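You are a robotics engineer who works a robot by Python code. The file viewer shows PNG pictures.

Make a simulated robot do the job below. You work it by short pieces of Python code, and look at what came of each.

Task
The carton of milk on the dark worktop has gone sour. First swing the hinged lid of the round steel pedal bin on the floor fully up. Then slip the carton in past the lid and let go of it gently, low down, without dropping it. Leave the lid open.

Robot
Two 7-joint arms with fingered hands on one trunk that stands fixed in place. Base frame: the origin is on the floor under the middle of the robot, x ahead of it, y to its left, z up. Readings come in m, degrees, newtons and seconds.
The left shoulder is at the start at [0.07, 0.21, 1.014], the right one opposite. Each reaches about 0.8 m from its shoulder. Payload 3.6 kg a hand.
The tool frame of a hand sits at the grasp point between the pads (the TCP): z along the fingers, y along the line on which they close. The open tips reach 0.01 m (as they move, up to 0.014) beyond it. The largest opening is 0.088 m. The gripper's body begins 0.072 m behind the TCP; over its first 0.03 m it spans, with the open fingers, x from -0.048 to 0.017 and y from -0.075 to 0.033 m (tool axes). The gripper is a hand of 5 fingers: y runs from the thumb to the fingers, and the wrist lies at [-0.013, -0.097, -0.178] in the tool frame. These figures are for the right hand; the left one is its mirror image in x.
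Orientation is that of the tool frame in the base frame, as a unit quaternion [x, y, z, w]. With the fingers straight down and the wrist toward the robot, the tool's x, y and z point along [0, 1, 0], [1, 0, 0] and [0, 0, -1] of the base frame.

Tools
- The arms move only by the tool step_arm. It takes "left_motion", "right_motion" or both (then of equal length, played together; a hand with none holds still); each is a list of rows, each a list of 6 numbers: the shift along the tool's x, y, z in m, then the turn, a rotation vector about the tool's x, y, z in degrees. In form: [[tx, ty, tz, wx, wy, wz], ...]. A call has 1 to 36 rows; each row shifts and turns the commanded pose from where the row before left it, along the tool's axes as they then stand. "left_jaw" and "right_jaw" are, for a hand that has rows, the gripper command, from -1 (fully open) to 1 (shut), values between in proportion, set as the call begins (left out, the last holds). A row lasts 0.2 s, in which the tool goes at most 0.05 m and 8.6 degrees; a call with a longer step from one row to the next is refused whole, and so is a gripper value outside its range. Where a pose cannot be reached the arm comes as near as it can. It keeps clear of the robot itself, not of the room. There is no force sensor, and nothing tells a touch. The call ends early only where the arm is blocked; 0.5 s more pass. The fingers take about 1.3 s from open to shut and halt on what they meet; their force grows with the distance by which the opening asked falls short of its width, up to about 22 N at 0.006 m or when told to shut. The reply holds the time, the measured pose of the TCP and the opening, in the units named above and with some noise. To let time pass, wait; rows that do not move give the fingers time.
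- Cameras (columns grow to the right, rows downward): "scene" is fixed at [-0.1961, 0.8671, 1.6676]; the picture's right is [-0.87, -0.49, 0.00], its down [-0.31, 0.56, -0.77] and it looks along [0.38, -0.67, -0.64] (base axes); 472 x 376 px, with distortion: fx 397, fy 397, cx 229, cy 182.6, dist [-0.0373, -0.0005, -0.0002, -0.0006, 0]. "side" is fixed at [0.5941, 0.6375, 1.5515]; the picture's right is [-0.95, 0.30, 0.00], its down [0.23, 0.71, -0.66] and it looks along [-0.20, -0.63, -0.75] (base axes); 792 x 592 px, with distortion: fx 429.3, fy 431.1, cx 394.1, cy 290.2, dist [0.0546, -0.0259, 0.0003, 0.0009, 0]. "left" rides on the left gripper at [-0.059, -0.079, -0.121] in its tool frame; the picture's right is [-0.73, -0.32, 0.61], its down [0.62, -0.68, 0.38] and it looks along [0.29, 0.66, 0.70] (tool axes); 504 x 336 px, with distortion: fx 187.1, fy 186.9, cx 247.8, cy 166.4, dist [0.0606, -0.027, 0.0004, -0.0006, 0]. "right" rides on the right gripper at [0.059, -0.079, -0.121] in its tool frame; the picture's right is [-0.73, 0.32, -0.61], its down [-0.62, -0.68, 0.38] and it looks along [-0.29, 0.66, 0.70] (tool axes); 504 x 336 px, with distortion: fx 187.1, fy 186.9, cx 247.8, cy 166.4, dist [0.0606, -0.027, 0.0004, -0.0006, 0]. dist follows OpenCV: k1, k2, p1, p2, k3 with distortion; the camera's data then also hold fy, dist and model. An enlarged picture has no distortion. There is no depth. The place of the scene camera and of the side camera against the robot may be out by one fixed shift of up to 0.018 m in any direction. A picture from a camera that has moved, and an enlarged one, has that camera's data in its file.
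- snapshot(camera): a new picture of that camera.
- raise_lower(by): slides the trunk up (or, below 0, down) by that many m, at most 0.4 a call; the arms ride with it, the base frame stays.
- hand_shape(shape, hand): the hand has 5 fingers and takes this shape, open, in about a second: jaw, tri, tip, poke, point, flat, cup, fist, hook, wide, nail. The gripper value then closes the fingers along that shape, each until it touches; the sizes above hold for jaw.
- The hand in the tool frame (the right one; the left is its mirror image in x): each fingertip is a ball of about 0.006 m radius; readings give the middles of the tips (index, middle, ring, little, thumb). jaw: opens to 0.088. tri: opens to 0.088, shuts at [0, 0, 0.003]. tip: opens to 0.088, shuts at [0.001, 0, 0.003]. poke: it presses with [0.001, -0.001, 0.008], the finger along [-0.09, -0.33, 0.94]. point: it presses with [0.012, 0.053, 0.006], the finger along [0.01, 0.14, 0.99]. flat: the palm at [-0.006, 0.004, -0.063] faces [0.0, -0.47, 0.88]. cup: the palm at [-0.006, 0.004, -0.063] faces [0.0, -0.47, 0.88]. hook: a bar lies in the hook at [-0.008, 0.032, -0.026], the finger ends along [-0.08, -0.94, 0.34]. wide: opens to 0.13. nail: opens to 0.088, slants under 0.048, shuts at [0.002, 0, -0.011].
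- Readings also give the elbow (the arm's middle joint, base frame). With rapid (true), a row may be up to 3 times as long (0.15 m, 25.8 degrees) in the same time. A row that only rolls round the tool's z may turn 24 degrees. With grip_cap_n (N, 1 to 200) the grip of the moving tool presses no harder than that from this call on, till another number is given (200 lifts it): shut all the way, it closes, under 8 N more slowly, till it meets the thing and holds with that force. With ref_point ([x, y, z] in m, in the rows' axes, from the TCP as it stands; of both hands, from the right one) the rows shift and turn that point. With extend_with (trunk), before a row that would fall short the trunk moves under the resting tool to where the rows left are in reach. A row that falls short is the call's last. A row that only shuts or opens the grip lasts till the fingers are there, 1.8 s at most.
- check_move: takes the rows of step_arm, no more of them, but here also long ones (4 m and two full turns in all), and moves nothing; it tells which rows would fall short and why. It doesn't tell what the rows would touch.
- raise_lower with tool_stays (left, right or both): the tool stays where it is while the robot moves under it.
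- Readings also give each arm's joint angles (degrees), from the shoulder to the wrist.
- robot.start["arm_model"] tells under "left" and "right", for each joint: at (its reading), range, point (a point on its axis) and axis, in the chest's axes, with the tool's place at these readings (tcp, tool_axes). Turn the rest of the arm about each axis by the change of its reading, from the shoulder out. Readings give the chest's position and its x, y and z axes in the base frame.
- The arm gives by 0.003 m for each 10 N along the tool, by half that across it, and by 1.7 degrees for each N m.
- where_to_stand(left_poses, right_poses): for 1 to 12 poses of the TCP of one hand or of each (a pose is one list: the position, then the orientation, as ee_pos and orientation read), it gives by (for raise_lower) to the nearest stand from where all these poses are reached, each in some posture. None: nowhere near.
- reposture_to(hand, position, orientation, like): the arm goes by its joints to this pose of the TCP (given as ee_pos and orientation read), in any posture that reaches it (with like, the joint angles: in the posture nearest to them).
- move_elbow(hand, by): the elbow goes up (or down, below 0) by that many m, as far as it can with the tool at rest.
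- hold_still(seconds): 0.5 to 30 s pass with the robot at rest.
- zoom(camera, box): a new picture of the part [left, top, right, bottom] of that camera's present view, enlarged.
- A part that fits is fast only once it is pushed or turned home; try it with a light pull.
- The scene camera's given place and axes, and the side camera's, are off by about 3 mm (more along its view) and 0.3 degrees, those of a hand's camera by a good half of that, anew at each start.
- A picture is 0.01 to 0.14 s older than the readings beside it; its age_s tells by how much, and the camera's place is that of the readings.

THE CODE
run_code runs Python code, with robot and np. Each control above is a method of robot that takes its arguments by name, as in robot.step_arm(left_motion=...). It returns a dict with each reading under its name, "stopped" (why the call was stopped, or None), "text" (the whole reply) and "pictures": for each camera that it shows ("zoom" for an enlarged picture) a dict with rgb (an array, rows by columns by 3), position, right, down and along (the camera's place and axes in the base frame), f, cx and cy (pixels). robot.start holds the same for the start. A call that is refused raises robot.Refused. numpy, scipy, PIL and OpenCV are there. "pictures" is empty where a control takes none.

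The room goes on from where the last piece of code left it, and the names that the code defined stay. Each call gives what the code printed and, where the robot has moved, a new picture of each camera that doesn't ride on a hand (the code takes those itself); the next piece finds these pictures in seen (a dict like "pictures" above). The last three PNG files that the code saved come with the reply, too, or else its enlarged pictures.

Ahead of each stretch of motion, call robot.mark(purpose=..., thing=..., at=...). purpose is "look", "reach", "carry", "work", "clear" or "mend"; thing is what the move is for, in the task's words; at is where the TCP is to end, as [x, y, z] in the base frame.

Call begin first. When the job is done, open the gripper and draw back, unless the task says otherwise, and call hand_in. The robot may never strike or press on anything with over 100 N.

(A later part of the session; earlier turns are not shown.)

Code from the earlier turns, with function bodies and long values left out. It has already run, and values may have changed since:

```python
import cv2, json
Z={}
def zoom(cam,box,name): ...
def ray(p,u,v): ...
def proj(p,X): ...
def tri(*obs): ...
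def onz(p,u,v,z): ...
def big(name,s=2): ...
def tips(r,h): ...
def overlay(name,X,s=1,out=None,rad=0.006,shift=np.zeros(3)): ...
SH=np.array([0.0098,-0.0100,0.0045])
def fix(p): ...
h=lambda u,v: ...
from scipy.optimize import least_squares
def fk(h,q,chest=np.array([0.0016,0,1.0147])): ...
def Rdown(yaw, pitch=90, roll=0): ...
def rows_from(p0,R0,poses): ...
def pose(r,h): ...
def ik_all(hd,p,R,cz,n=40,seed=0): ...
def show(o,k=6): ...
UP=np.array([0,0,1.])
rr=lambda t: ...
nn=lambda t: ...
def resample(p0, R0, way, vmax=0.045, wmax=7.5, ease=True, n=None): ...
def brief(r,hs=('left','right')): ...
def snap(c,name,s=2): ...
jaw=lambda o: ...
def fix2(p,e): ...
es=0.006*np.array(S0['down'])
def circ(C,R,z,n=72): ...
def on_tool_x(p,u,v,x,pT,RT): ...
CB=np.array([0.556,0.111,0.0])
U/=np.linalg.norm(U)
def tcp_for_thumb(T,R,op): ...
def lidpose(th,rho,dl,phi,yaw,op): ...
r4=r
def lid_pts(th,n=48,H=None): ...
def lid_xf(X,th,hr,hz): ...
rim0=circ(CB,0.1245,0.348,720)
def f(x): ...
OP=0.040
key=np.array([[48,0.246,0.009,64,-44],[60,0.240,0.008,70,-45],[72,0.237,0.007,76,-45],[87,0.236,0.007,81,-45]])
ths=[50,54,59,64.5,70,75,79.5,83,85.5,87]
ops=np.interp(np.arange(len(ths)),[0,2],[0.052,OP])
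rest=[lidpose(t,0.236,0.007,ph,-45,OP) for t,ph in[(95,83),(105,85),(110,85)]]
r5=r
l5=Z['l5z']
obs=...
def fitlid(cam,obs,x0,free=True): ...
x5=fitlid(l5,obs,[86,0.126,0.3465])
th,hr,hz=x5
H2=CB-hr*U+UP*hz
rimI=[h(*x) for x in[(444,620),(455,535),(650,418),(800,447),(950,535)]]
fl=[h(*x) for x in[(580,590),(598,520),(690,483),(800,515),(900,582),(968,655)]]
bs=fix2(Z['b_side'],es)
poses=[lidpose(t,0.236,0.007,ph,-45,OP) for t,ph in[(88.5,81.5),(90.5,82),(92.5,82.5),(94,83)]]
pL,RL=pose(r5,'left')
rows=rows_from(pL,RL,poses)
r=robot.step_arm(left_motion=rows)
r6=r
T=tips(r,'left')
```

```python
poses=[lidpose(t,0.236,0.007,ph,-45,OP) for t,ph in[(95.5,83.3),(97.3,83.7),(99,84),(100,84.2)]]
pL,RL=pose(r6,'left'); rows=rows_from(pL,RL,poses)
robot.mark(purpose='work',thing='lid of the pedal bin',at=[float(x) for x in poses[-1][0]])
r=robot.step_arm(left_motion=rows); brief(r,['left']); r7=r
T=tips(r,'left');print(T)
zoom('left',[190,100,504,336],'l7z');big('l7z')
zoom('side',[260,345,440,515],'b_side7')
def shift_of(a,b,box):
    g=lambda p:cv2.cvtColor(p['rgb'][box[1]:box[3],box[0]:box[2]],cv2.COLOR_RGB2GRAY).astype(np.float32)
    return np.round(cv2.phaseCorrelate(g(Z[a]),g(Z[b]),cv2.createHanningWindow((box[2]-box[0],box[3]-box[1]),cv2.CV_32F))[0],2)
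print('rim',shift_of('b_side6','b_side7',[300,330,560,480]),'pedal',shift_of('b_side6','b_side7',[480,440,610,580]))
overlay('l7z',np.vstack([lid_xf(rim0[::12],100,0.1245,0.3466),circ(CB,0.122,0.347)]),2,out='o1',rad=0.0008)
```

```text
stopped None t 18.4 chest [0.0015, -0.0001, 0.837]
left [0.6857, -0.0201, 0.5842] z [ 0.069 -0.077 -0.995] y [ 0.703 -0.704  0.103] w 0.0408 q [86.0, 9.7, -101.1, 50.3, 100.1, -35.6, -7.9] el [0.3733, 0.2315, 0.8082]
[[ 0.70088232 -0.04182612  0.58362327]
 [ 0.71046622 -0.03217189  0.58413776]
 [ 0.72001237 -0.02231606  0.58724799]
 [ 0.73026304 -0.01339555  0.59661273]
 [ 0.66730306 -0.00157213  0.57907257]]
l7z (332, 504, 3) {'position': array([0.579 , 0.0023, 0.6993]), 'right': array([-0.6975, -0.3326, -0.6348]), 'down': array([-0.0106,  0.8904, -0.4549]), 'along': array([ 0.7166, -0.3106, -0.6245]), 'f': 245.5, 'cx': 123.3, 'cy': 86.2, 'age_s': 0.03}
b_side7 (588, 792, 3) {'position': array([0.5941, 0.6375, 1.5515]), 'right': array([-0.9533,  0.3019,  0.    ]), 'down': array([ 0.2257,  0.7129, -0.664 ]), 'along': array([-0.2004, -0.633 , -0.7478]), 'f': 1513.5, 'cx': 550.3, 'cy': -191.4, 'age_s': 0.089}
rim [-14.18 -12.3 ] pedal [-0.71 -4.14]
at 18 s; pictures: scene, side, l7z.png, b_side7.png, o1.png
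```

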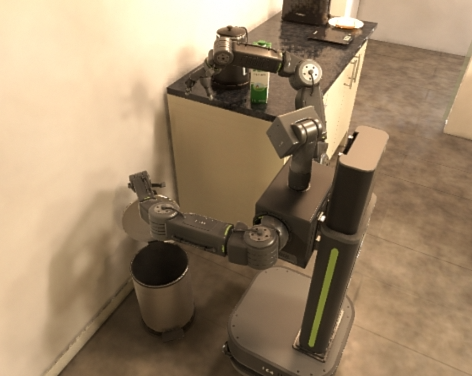

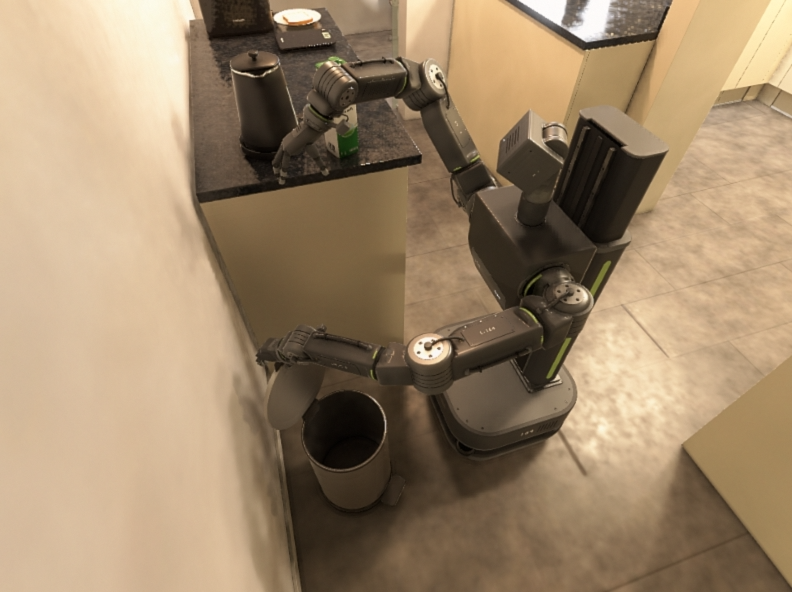

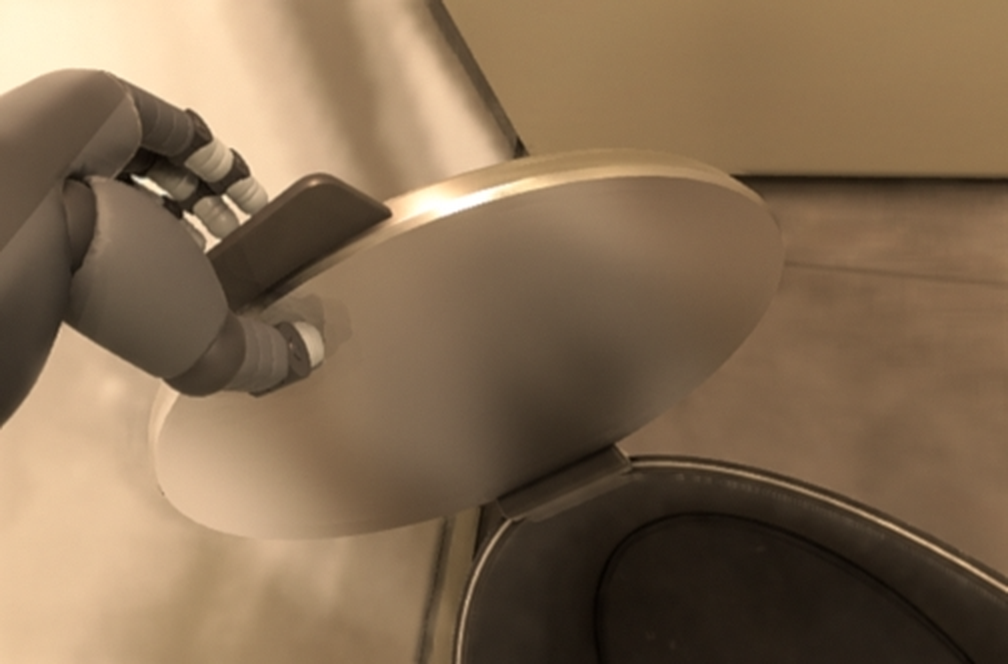

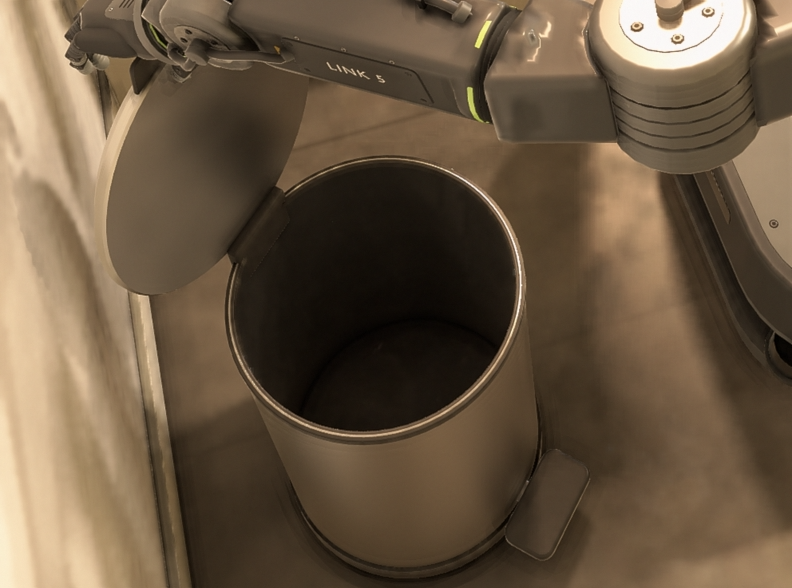

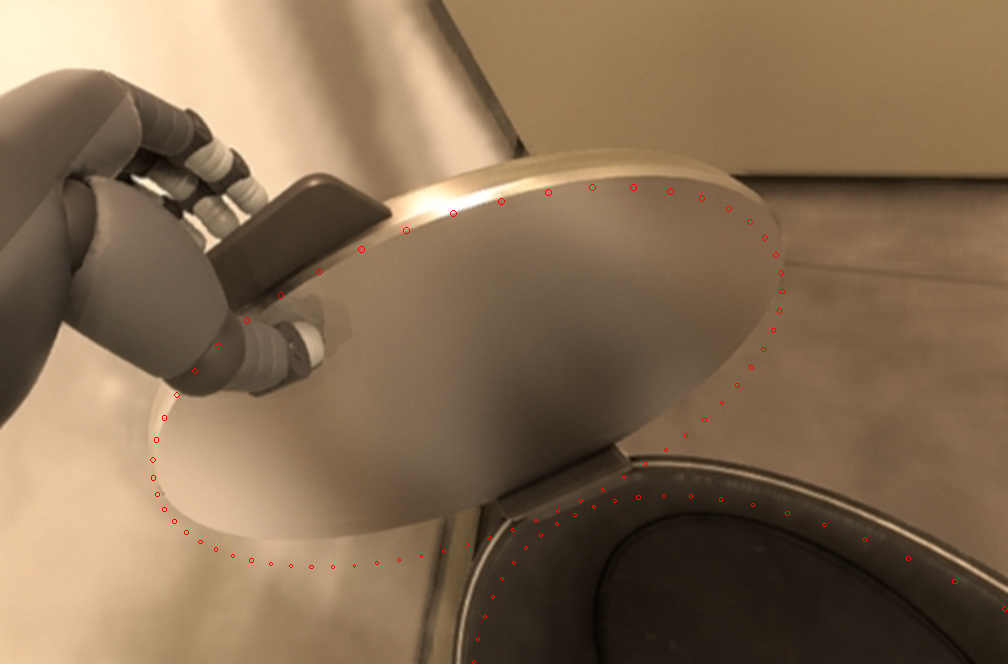

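```python
pL,RL=pose(r7,'left')
back=[lidpose(t,rho,0.007,ph,-45,OP) for t,rho,ph in[(99,0.236,84),(97.5,0.236,83.8),(96,0.236,83.5),(94.5,0.236,83.2),(93.3,0.238,83),(92.8,0.248,83),(92.8,0.268,83),(92.5,0.292,83)]]
rows1=rows_from(pL,RL,back)
pb,Rb=back[-1]
rows2,poses2=resample(pb,Rb,[(pb+U*0.05+UP*0.03,Rdown(-44,82)),(np.array([0.42,0.41,0.69]),Rdown(-28,78))],ease=False)
rows2=rows2[:-1]+[list(np.array(rows2[-1])*.65),list(np.array(rows2[-1])*.35)]
print(pb,len(rows1+rows2),robot.check_move(left_motion=rows1+rows2)['text'])
robot.mark(purpose='clear',thing='lid of the pedal bin',at=[0.42,0.41,0.69])
r=robot.step_arm(left_motion=rows1+rows2); brief(r); r8=r
snap('left','left8')
zoom('side',[260,345,440,515],'b_side8')
zoom('scene',[95,170,225,350],'b_scene');big('b_scene')
print('rim',shift_of('b_side6','b_side8',[300,330,560,480]),'pedal',shift_of('b_side6','b_side8',[480,440,610,580]),'lid',shift_of('b_side6','b_side8',[100,150,260,320]))
```

```text
[ 6.67198637e-01 -9.32411334e-05  6.44673658e-01] 21 every row is in reach
left fingertips at the last pose, as now bent (base frame): [[0.441, 0.393, 0.692], [0.447, 0.405, 0.692], [0.453, 0.418, 0.695], [0.459, 0.429, 0.706], [0.397, 0.422, 0.682]]
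stopped None t 24.0 chest [0.0019, 0.0009, 0.8341]
left [0.4202, 0.4093, 0.6889] z [ 0.187 -0.098 -0.977] y [ 0.865 -0.455  0.211] w 0.0403 q [120.3, 107.0, -111.9, 117.5, 100.9, -53.2, -19.9] el [0.0228, 0.5117, 0.7942]
right [0.5282, -0.2102, 0.9872] z [-0.001 -0.001 -1.   ] y [ 1.    -0.    -0.001] w 0.0876 q [-21.5, 146.6, 47.3, 82.2, 120.4, -72.4, 34.0] el [0.1878, -0.3633, 1.0743]
b_side8 (588, 792, 3) {'position': array([0.5941, 0.6375, 1.5515]), 'right': array([-0.9533,  0.3019,  0.    ]), 'down': array([ 0.2257,  0.7129, -0.664 ]), 'along': array([-0.2004, -0.633 , -0.7478]), 'f': 1513.5, 'cx': 550.3, 'cy': -191.4, 'age_s': 0.081}
b_scene (376, 472, 3) {'position': array([-0.1961,  0.8671,  1.6676]), 'right': array([-0.8728, -0.4881,  0.    ]), 'down': array([-0.3118,  0.5575, -0.7694]), 'along': array([ 0.3756, -0.6715, -0.6387]), 'f': 821.1, 'cx': 380.1, 'cy': 26.0, 'age_s': 0.071}
rim [-0.58  0.57] pedal [-0.31  0.95] lid [-0.55 -0.16]
at 24 s; pictures: scene, side, left8.png, b_side8.png, b_scene.png
```

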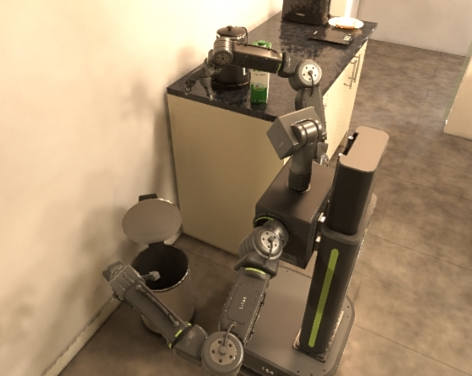

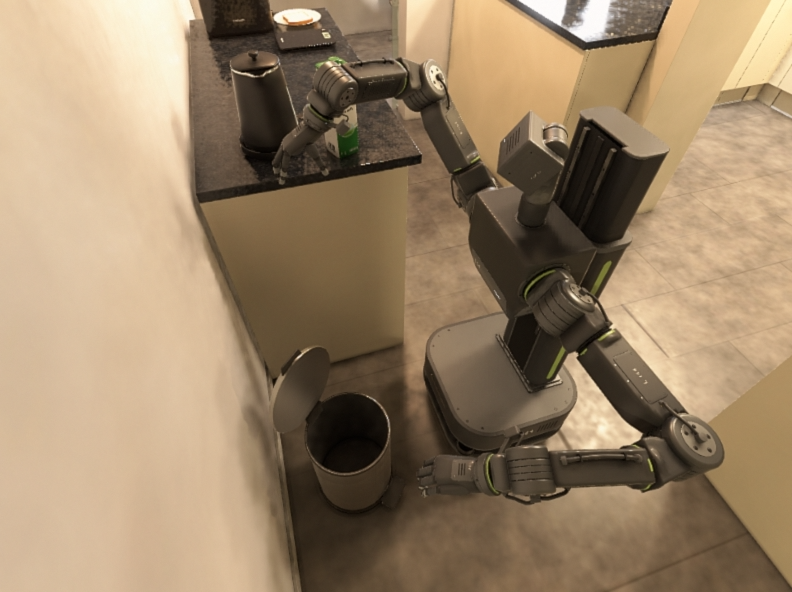

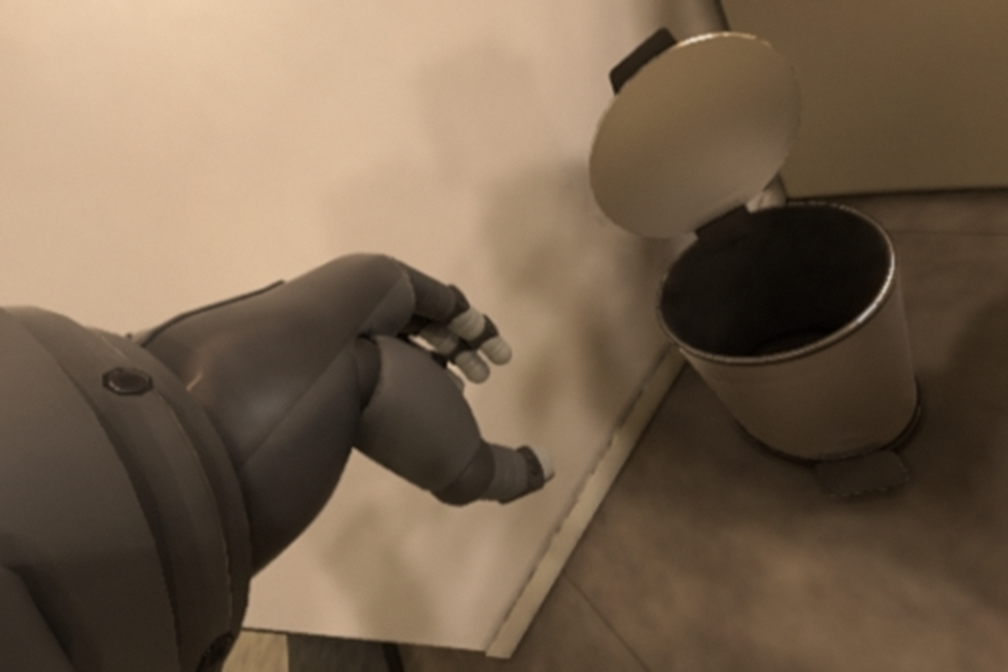

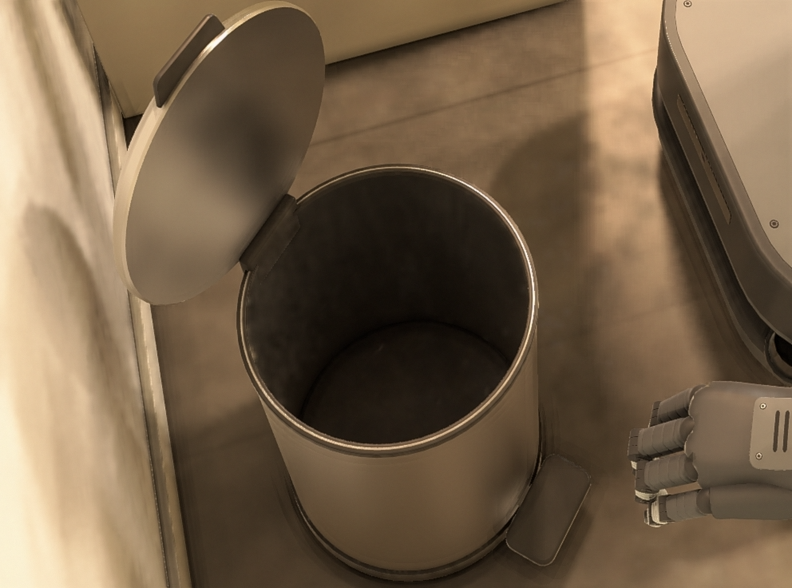

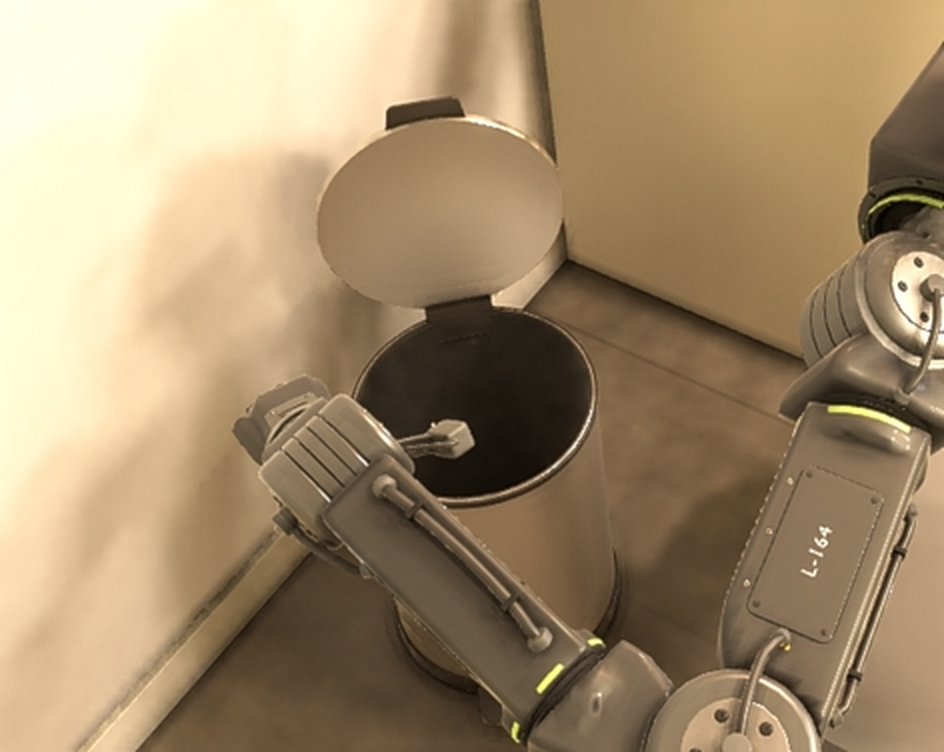

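```python
CT=np.array([0.3914,-0.4375,1.124]); CY=22.4
Rg=Rdown(CY); pg=CT-UP*0.018+Rg.apply([0.006,0,0])
print(pg)
for cz in (1.15,1.23):
    print(cz);show(ik_all('right',pg,Rg,cz,24),7)
pR,RR=pose(r8,'right')
Rin=Rdown(42); pin=CB+Rin.apply([0,0.03,0])
for up in (0.33,0.39):
    cz=0.834+up
    seq=[(pg+UP*0.07,Rg),(pg,Rg),(pg+UP*0.04,Rg),(np.array([0.44,-0.25,1.146]),Rdown(28)),(pin+UP*(cz-0.25),Rin),(pin+UP*(cz-0.42),Rin)]
    print(up,robot.check_move(right_motion=rows_from(pR,RR,[(p-UP*up,R) for p,R in seq]))['text'])
print(robot.where_to_stand(right_poses=[list(map(float,np.r_[pin+UP*0.22,Rin.as_quat()]))])['text'])
```

```text
[ 0.38911358 -0.43195272  1.106     ]
1.15
   [113.  99. -84. 112. 103. -81.  -7.] [ 0.05  -0.518  1.145]
   [ 78. 102. -55. 112. 108. -74.  -9.] [ 0.035 -0.515  1.175]
   [ 60. 106. -41. 112. 112. -68. -11.] [ 0.025 -0.511  1.202]
   [ 58. 107. -40. 112. 113. -68. -11.] [ 0.024 -0.51   1.206]
   [ 53. 108. -37. 112. 115. -65. -12.] [ 0.021 -0.507  1.218]
   [ 50. 110. -36. 112. 116. -64. -13.] [ 0.018 -0.505  1.225]
   [ 40. 115. -31. 112. 122. -58. -17.] [ 0.013 -0.494  1.257]
1.23
   [-31.  71.  55. 117.  91. -81.  -9.] [ 0.044 -0.507  1.153]
   [-41.  72.  62. 117.  93. -77.  -9.] [ 0.037 -0.51   1.169]
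   [-45.  73.  65. 117.  94. -75.  -9.] [ 0.034 -0.511  1.176]
   [-65.  75.  81. 117.  97. -69. -10.] [ 0.025 -0.514  1.204]
   [ 45. 113. -48. 117. 115. -47. -17.] [ 0.014 -0.501  1.314]
   [ 38. 116. -44. 117. 119. -43. -20.] [ 0.016 -0.495  1.334]
   [ 13. 132. -37. 117. 154. -28. -48.] [ 0.048 -0.45   1.422]
0.33 right hand would fall short: row 5, 6 (row 5: joint 1, 2 at its end (1 is at the shoulder); short by 0.2 m and 6.0 degrees; another posture of the arm reaches the last pose; with extend_with the robot looks for a place from which the rows are in reach)
right fingertips at the last pose, as now bent (base frame): [[0.61, 0.167, 0.414], [0.62, 0.157, 0.413], [0.63, 0.147, 0.416], [0.637, 0.136, 0.432], [0.54, 0.097, 0.415]]
0.39 every row is in reach
right fingertips at the last pose, as now bent (base frame): [[0.61, 0.167, 0.414], [0.62, 0.157, 0.413], [0.63, 0.147, 0.416], [0.637, 0.136, 0.432], [0.54, 0.097, 0.415]]
by: -0.3
at 24 s; pictures: scene, side
```

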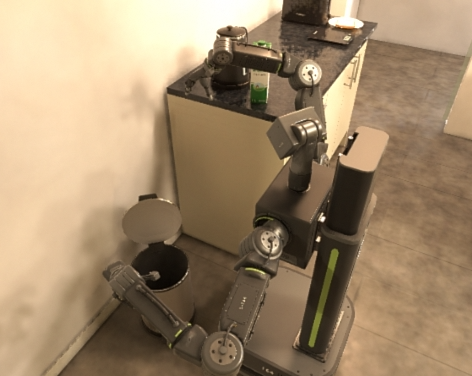

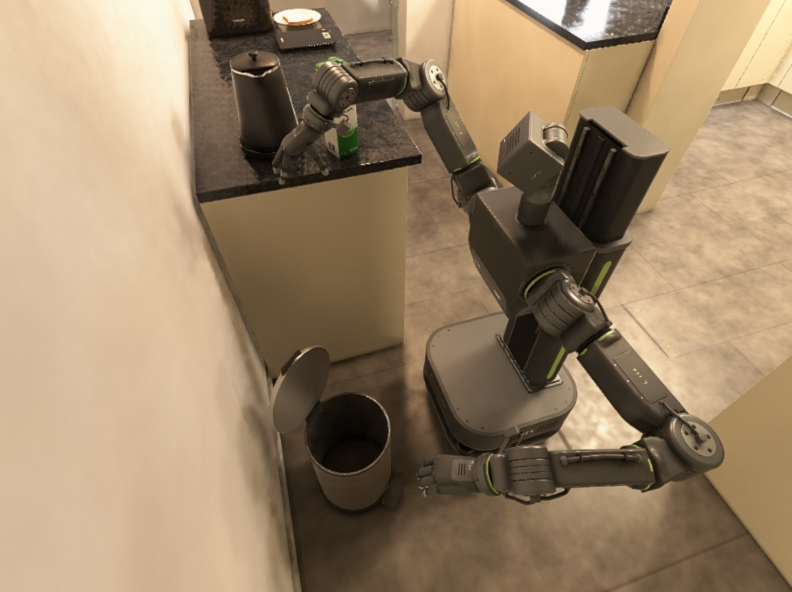

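```python
pre=pg+UP*0.06
robot.mark(purpose='reach',thing='carton of milk',at=[float(x) for x in pre])
r=robot.raise_lower(by=0.395); brief(r,['right'])
pR,RR=pose(r,'right')
rows,poses=resample(pR,RR,[(np.array([0.41,-0.40,1.235]),Rdown(19)),(pre,Rg)])
Rc=[(pg,Rg),(pg+UP*0.04,Rg),(np.array([0.44,-0.25,1.146]),Rdown(28)),(pin+UP*0.98,Rin),(pin+UP*0.80,Rin)]
ck=robot.check_move(right_motion=rows+rows_from(*poses[-1],Rc))['text'];print(len(rows),ck)
if ck.startswith('every'):
    r=robot.step_arm(right_motion=rows,right_jaw=-1); brief(r,['right'])
r9=r
T=tips(r,'right');print(T)
snap('right','right9')
zoom('side',[290,15,390,105],'g_side');overlay('g_side',T,1,shift=SH)
zoom('scene',[225,5,300,70],'g_scene');overlay('g_scene',T,2,shift=SH)
```

```text
stopped None t 29.4 chest [0.0016, 0.0027, 1.228]
right [0.5285, -0.2107, 1.3833] z [-0.003  0.    -1.   ] y [ 1.     0.    -0.003] w 0.0876 q [-21.5, 146.5, 47.7, 82.0, 120.3, -72.7, 34.0] el [0.1864, -0.3584, 1.469]
10 every row is in reach
right fingertips at the last pose, as now bent (base frame): [[0.611, 0.167, 0.799], [0.621, 0.157, 0.798], [0.631, 0.147, 0.801], [0.638, 0.136, 0.817], [0.541, 0.097, 0.8]]
stopped None t 32.6 chest [0.0019, -0.0, 1.2298]
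right [0.3866, -0.4334, 1.1662] z [ 0.003  0.001 -1.   ] y [0.925 0.379 0.003] w 0.0876 q [47.5, 112.6, -38.7, 114.1, 117.6, -57.6, -15.5] el [0.0111, -0.5008, 1.3174]
[[ 0.43028313 -0.41075739  1.16423365]
 [ 0.4366482  -0.42338806  1.16294441]
 [ 0.4411752  -0.43525607  1.1659505 ]
 [ 0.44495988 -0.44936543  1.18205337]
 [ 0.34047922 -0.45217986  1.16526169]]
g_side (588, 792, 3) {'position': array([0.5941, 0.6375, 1.5515]), 'right': array([-0.9533,  0.3019,  0.    ]), 'down': array([ 0.2257,  0.7129, -0.664 ]), 'along': array([-0.2004, -0.633 , -0.7478]), 'f': 2900.5, 'cx': 757.9, 'cy': 1820.5, 'age_s': 0.052}
g_scene (376, 472, 3) {'position': array([-0.1961,  0.8671,  1.6676]), 'right': array([-0.8728, -0.4881,  0.    ]), 'down': array([-0.3118,  0.5575, -0.7694]), 'along': array([ 0.3756, -0.6715, -0.6387]), 'f': 2253.4, 'cx': 43.7, 'cy': 1017.2, 'age_s': 0.042}
at 33 s; pictures: scene, side, right9.png, g_side.png, g_scene.png
```

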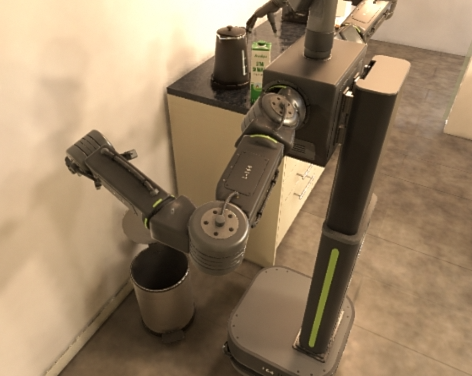

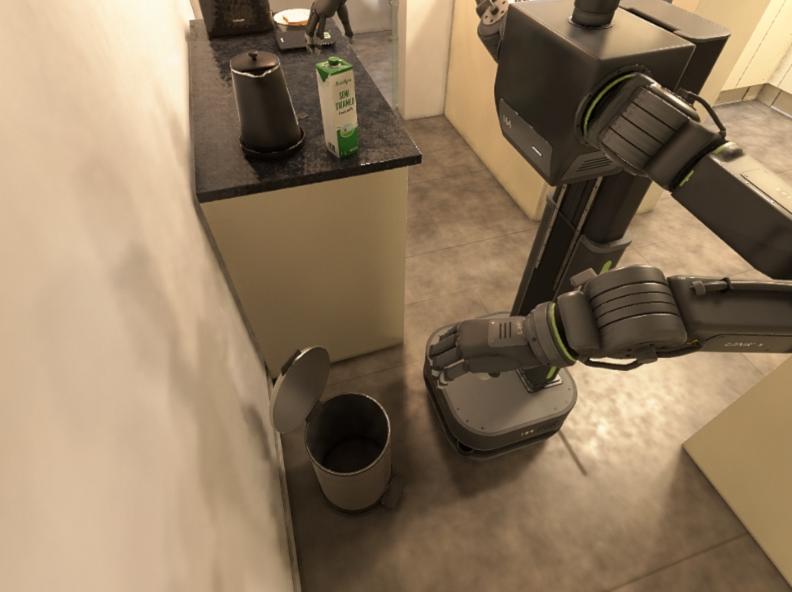

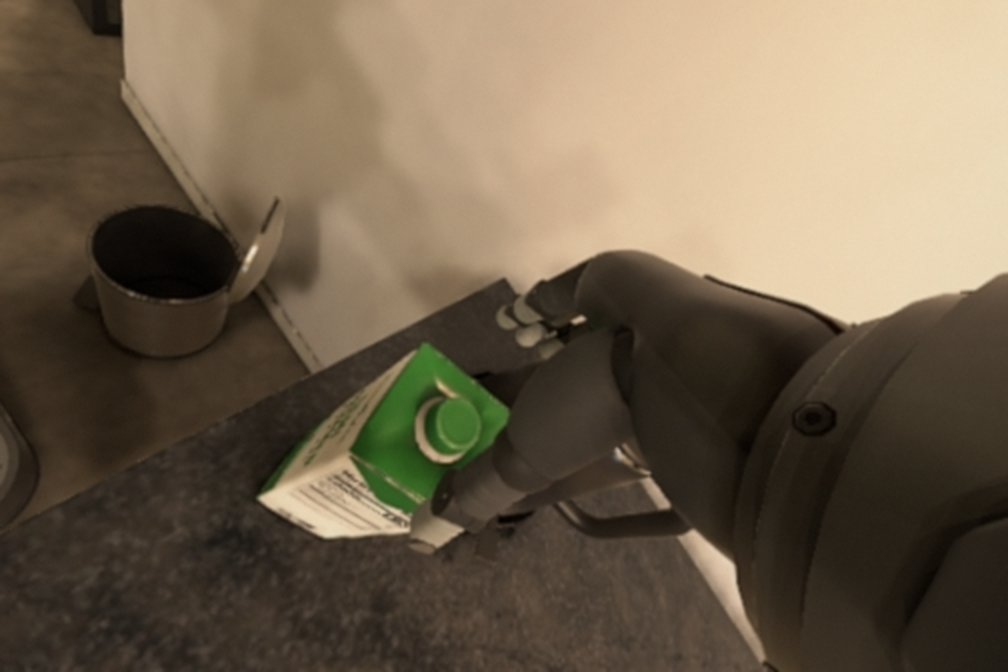

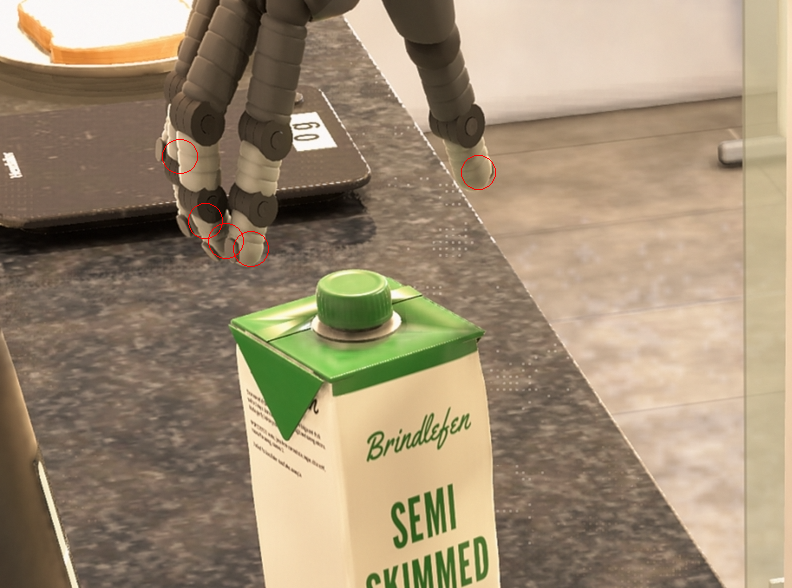

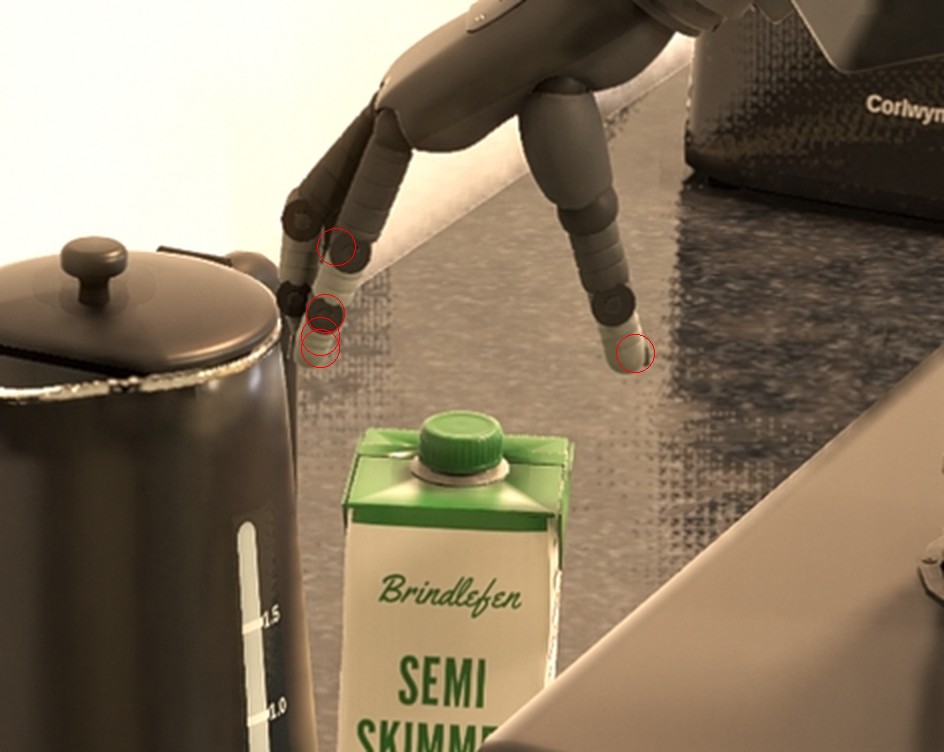

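```python
rc=Z['right9']; sd=fix(Z['g_side'])
pR,RR=pose(r9,'right')
for k,ur,us in[('FL',(424,343),(328,378)),('FR',(350,455),(484,333)),('BL',(510,410),(231,320)),('cap',(457,421),(354,283))]:
    X,e=tri((rc,*h(*ur)),(sd,*us)); print(k,X,e,RR.inv().apply(X-pR).round(4))
for k,ur in [('botFR',(258,498)),('botBR',(322,538))]:
    X=onz(rc,*h(*ur),0.9); print(k,X,RR.inv().apply(X-pR).round(4))
```

```text
FL [ 0.4108 -0.3975  1.1243] [0.0, 0.0] [0.0241 0.0359 0.042 ]
FR [ 0.3495 -0.4219  1.1233] [0.0007, 0.0007] [ 0.0247 -0.0301  0.0428]
BL [ 0.4341 -0.4555  1.1251] [0.0002, 0.0002] [-0.0384  0.0355  0.0412]
cap [ 0.3913 -0.4377  1.139 ] [0.0, 0.0] [-0.0057  0.0026  0.0272]
botFR [ 0.3536 -0.4217  0.9   ] [ 0.0235 -0.0268  0.2661]
botBR [ 0.3742 -0.4812  0.9   ] [-0.0394 -0.0303  0.2661]
at 33 s; pictures: none, as the robot has not moved
```

```python
pg=pR+RR.apply([-0.0008,0.0028,0.0625])
rows,poses=resample(pR,RR,[(pg,Rg)],vmax=0.018,n=5)
robot.mark(purpose='reach',thing='carton of milk',at=[float(x) for x in pg])
r=robot.step_arm(right_motion=rows); brief(r,['right'])
ck=robot.check_move(right_motion=rows_from(*pose(r,'right'),Rc[1:]))['text'];print(ck)
r=robot.step_arm(right_motion=[[0,0,0,0,0,0]],right_jaw=1); brief(r,['right']); r10=r
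print(r['right_fingertips'])
zoom('right',[130,100,370,290],'r10z');big('r10z')
zoom('side',[295,20,385,110],'g_side10')
zoom('scene',[230,10,295,70],'g_scene10');big('g_scene10')
```

```text
stopped None t 34.6 chest [0.002, -0.0, 1.2298]
right [0.3917, -0.4324, 1.1034] z [-0.002  0.001 -1.   ] y [ 0.922  0.387 -0.001] w 0.0877 q [46.3, 111.9, -48.6, 116.8, 113.8, -47.4, -17.4] el [0.0168, -0.5018, 1.3068]
every row is in reach
right fingertips at the last pose, as now bent (base frame): [[0.613, 0.166, 0.797], [0.624, 0.157, 0.796], [0.633, 0.146, 0.8], [0.64, 0.135, 0.816], [0.543, 0.097, 0.798]]
stopped None t 36.3 chest [0.0019, -0.0002, 1.2298]
right [0.3918, -0.4326, 1.1035] z [-0.002  0.001 -1.   ] y [ 0.923  0.384 -0.001] w 0.0665 q [46.3, 111.9, -48.6, 116.9, 113.8, -47.3, -17.3] el [0.015, -0.5014, 1.3102]
[[0.0046, 0.036, 0.0027], [-0.0093, 0.0362, 0.0042], [-0.0234, 0.0349, -0.0005], [-0.0355, 0.0315, -0.0105], [0.0014, -0.0382, 0.0041]]
r10z (332, 504, 3) {'position': array([ 0.2965, -0.4091,  1.225 ]), 'right': array([ 0.5769, -0.5481,  0.6056]), 'down': array([-0.3916, -0.8363, -0.3837]), 'along': array([ 0.7168, -0.0157, -0.697 ]), 'f': 331.7, 'cx': 247.9, 'cy': 117.0, 'age_s': 0.023}
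g_side10 (588, 792, 3) {'position': array([0.5941, 0.6375, 1.5515]), 'right': array([-0.9533,  0.3019,  0.    ]), 'down': array([ 0.2257,  0.7129, -0.664 ]), 'along': array([-0.2004, -0.633 , -0.7478]), 'f': 2897.8, 'cx': 758.1, 'cy': 1786.7, 'age_s': 0.08}
g_scene10 (376, 472, 3) {'position': array([-0.1961,  0.8671,  1.6676]), 'right': array([-0.8728, -0.4881,  0.    ]), 'down': array([-0.3118,  0.5575, -0.7694]), 'along': array([ 0.3756, -0.6715, -0.6387]), 'f': 2444.0, 'cx': 27.6, 'cy': 1071.5, 'age_s': 0.07}
at 36 s; pictures: scene, side, r10z.png, g_side10.png, g_scene10.png
```

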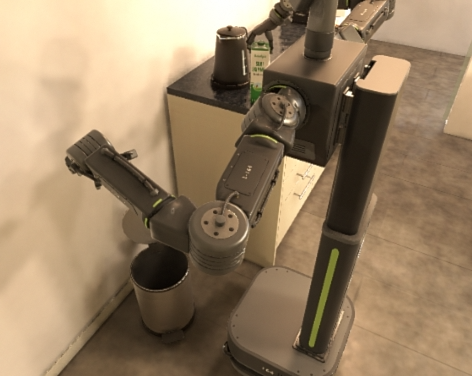

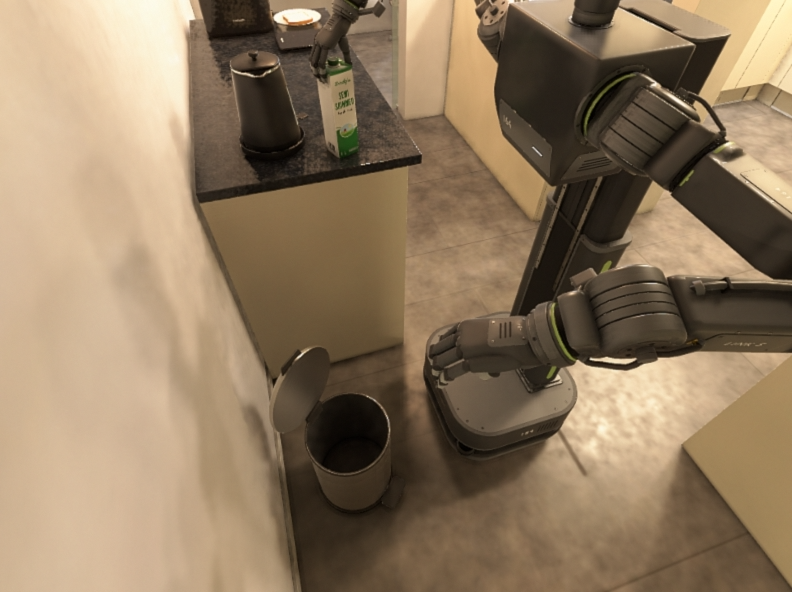

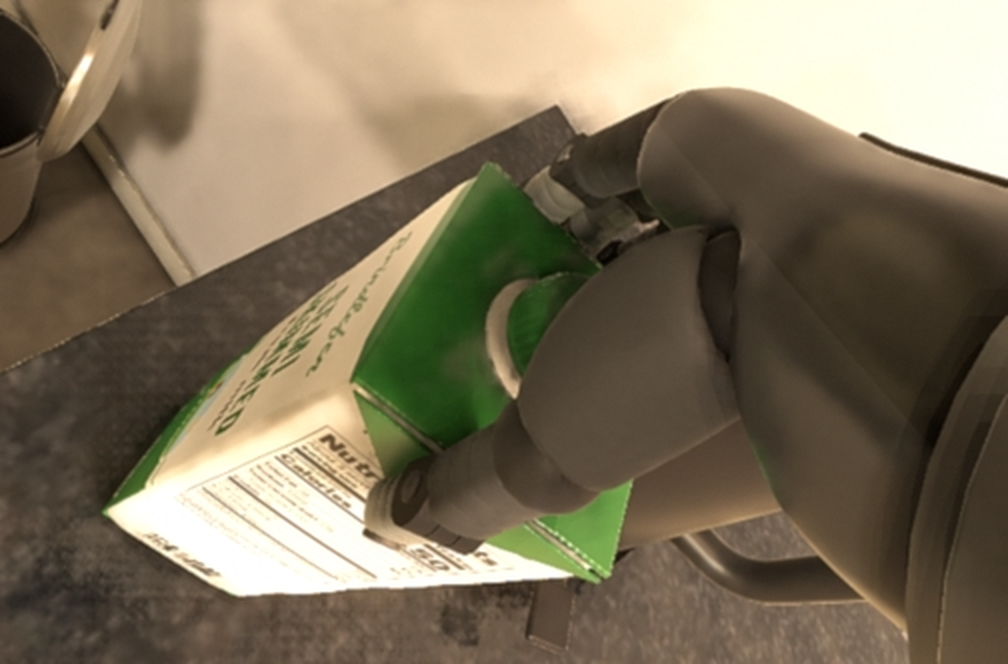

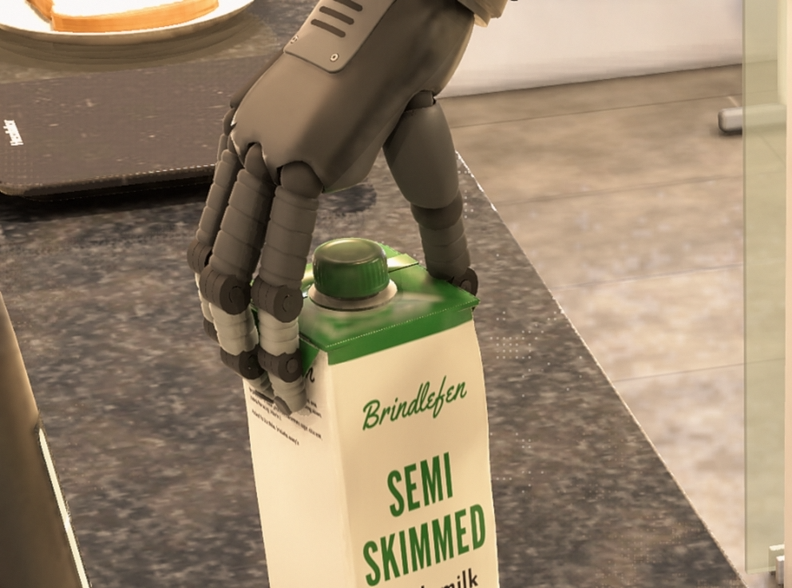

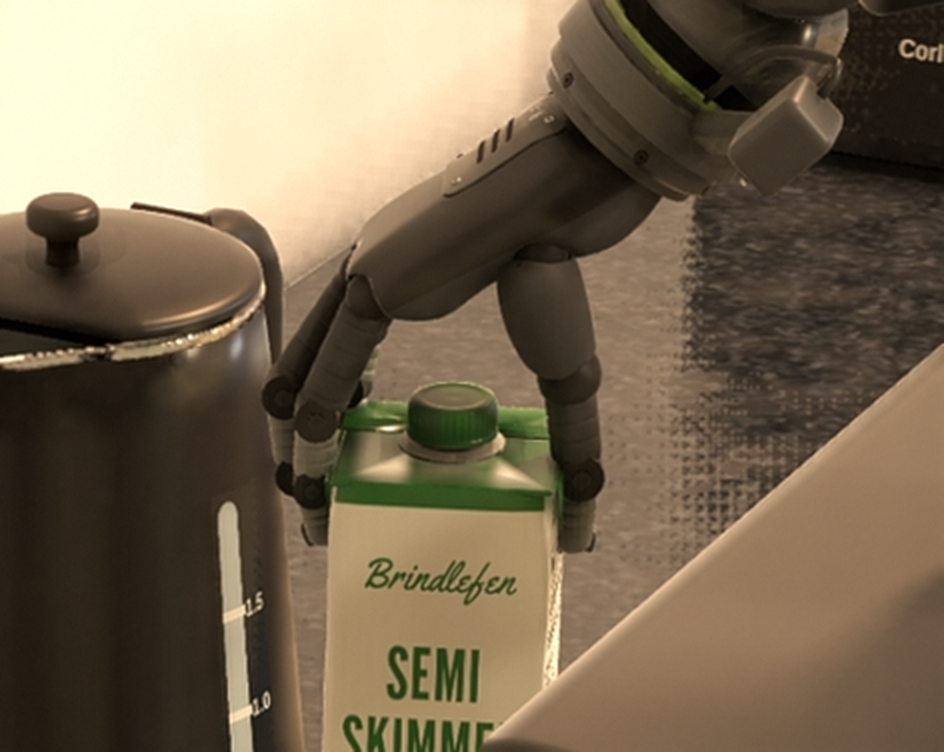

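```python
pR,RR=pose(r10,'right')
poses=[(pR+UP*dz,RR) for dz in(0.004,0.011,0.021,0.032,0.04)]
robot.mark(purpose='carry',thing='carton of milk',at=[float(x) for x in poses[-1][0]])
r=robot.step_arm(right_motion=rows_from(pR,RR,poses)); brief(r,['right']); r11=r
print(r['right_fingertips'])
zoom('right',[130,100,370,290],'r11z');big('r11z')
print('top',shift_of('r10z','r11z',[160,120,260,260]),'bottom',shift_of('r10z','r11z',[60,215,160,295]))
zoom('side',[290,10,400,170],'g_side11')
```

```text
stopped None t 37.8 chest [0.0024, -0.0004, 1.2298]
right [0.3924, -0.4332, 1.1416] z [-0.002  0.001 -1.   ] y [ 0.924  0.382 -0.001] w 0.0649 q [47.3, 111.7, -42.1, 115.0, 115.8, -54.4, -15.9] el [0.0149, -0.5018, 1.3107]
[[0.0045, 0.0356, 0.0032], [-0.0103, 0.0352, 0.0035], [-0.0223, 0.0344, -0.0004], [-0.0355, 0.0315, -0.0105], [0.0007, -0.0386, 0.0032]]
r11z (332, 504, 3) {'position': array([ 0.2979, -0.4095,  1.2634]), 'right': array([ 0.5789, -0.548 ,  0.6038]), 'down': array([-0.3911, -0.8364, -0.3841]), 'along': array([ 0.7155, -0.0138, -0.6985]), 'f': 331.7, 'cx': 247.9, 'cy': 117.0, 'age_s': 0.021}
top [0.54 2.46] bottom [-0.99  2.  ]
g_side11 (588, 792, 3) {'position': array([0.5941, 0.6375, 1.5515]), 'right': array([-0.9533,  0.3019,  0.    ]), 'down': array([ 0.2257,  0.7129, -0.664 ]), 'along': array([-0.2004, -0.633 , -0.7478]), 'f': 1624.5, 'cx': 580.8, 'cy': 1037.6, 'age_s': 0.044}
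at 38 s; pictures: scene, side, r11z.png, g_side11.png
```

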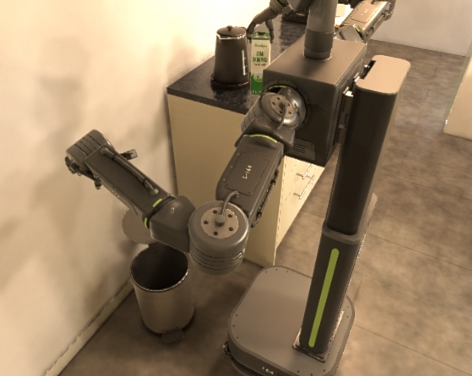

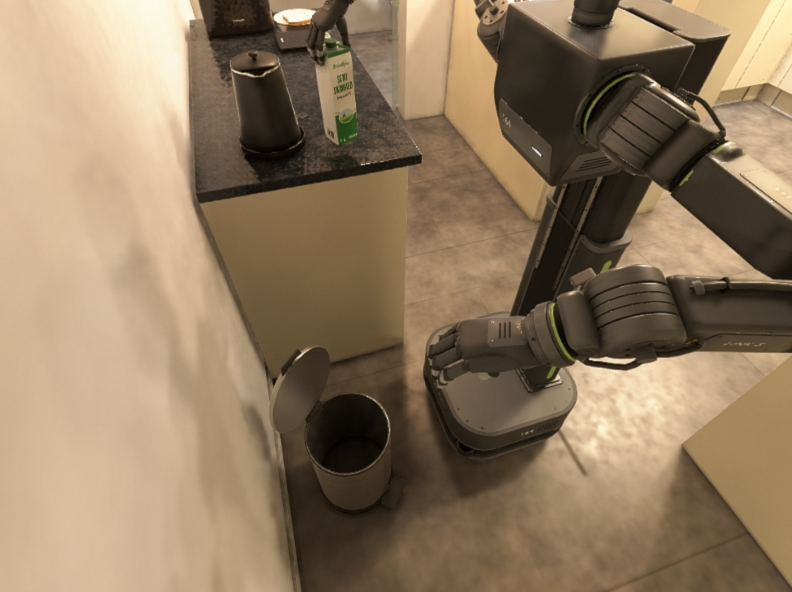

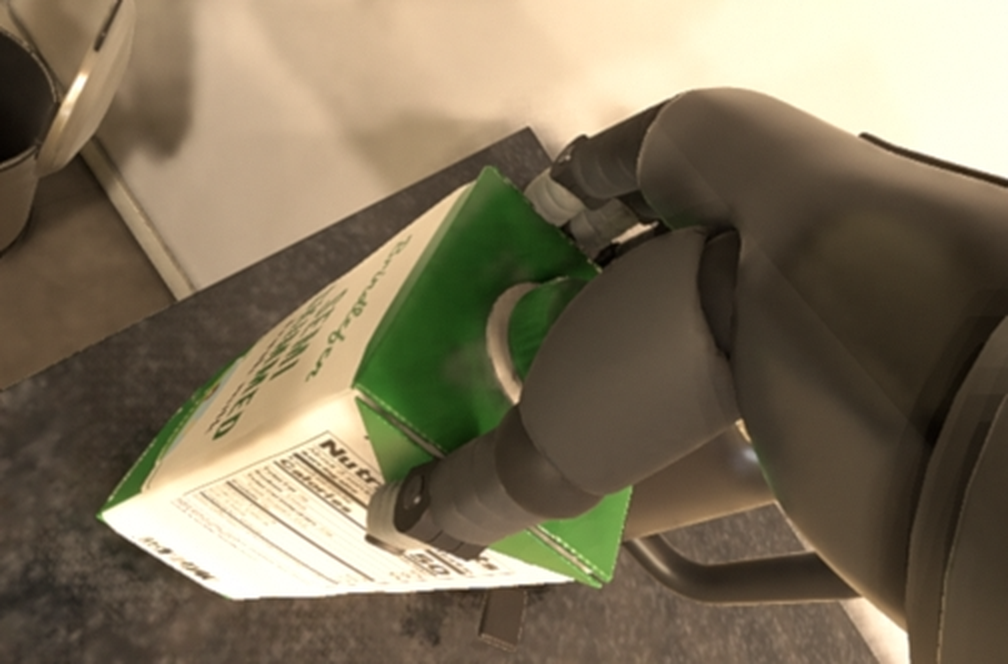

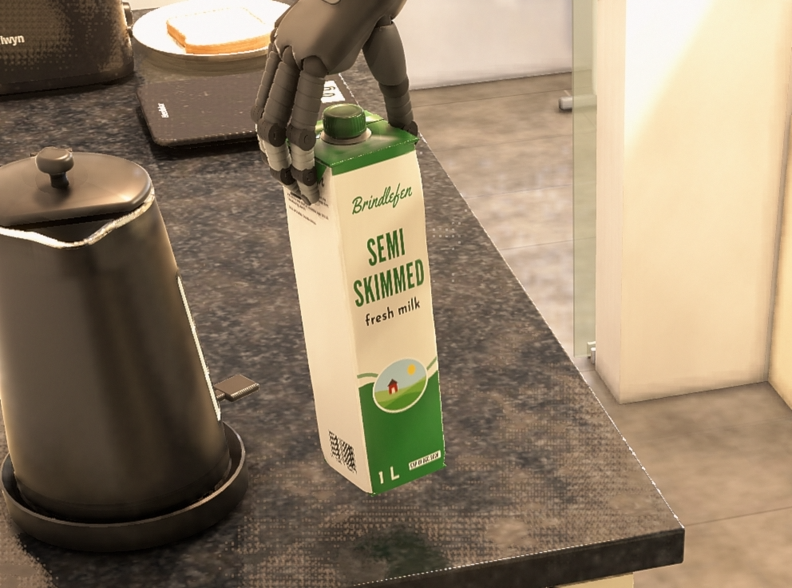

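```python
CB=np.array([0.555,0.112,0.0]); Rin=Rdown(42); pin=CB+Rin.apply([0.0,0.028,0])
pR,RR=pose(r11,'right')
way=[(np.array([0.432,-0.26,1.135]),Rdown(28)),(np.array([0.505,-0.06,1.06]),Rdown(35)),(pin+UP*0.985,Rin)]
rows,poses=resample(pR,RR,way,vmax=0.036)
ck=robot.check_move(right_motion=rows+rows_from(*poses[-1],[(pin+UP*0.80,Rin)]))['text'];print(len(rows),ck)
print(np.array([p for p,R in poses]).round(3)[:9])
if ck.startswith('every'):
    robot.mark(purpose='carry',thing='carton of milk',at=[float(x) for x in poses[-1][0]])
    r=robot.step_arm(right_motion=rows); brief(r); r12=r
    print(r['right_fingertips'])
    zoom('right',[130,100,370,290],'r12z');big('r12z')
    print('top',shift_of('r11z','r12z',[160,120,260,260]),'bottom',shift_of('r11z','r12z',[60,215,160,295]))
    snap('right','right12')
```

```text
18 every row is in reach
right fingertips at the last pose, as now bent (base frame): [[0.596, 0.158, 0.798], [0.606, 0.147, 0.798], [0.614, 0.137, 0.801], [0.621, 0.127, 0.811], [0.545, 0.105, 0.798]]
[[ 0.395 -0.418  1.142]
 [ 0.401 -0.389  1.141]
 [ 0.409 -0.352  1.14 ]
 [ 0.418 -0.315  1.138]
 [ 0.427 -0.279  1.136]
 [ 0.437 -0.243  1.133]
 [ 0.448 -0.209  1.125]
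 [ 0.461 -0.175  1.112]
 [ 0.473 -0.142  1.097]]
stopped None t 42.7 chest [0.0041, 0.0023, 1.2255]
left [0.4194, 0.4103, 1.0859] z [ 0.187 -0.098 -0.977] y [ 0.865 -0.455  0.211] w 0.0403 q [118.5, 107.0, -109.4, 117.9, 101.4, -53.5, -19.5] el [0.0191, 0.5104, 1.1868]
right [0.5733, 0.1326, 0.9854] z [-0.001  0.003 -1.   ] y [0.739 0.674 0.001] w 0.0637 q [77.8, 4.1, -83.6, 73.0, 58.7, -58.6, 30.7] el [0.3701, -0.2024, 1.1617]
[[0.0039, 0.0347, 0.0028], [-0.009, 0.0335, 0.0029], [-0.0243, 0.0342, 0.0006], [-0.0355, 0.0315, -0.0105], [-0.0016, -0.039, 0.0026]]
r12z (332, 504, 3) {'position': array([0.4763, 0.1227, 1.1073]), 'right': array([ 0.7265, -0.3206,  0.6078]), 'down': array([-0.0849, -0.9196, -0.3836]), 'along': array([ 0.6819,  0.227 , -0.6953]), 'f': 331.7, 'cx': 247.9, 'cy': 117.0, 'age_s': 0.031}
top [0.83 1.65] bottom [-0.88  1.4 ]
at 43 s; pictures: scene, side, r12z.png, right12.png
```

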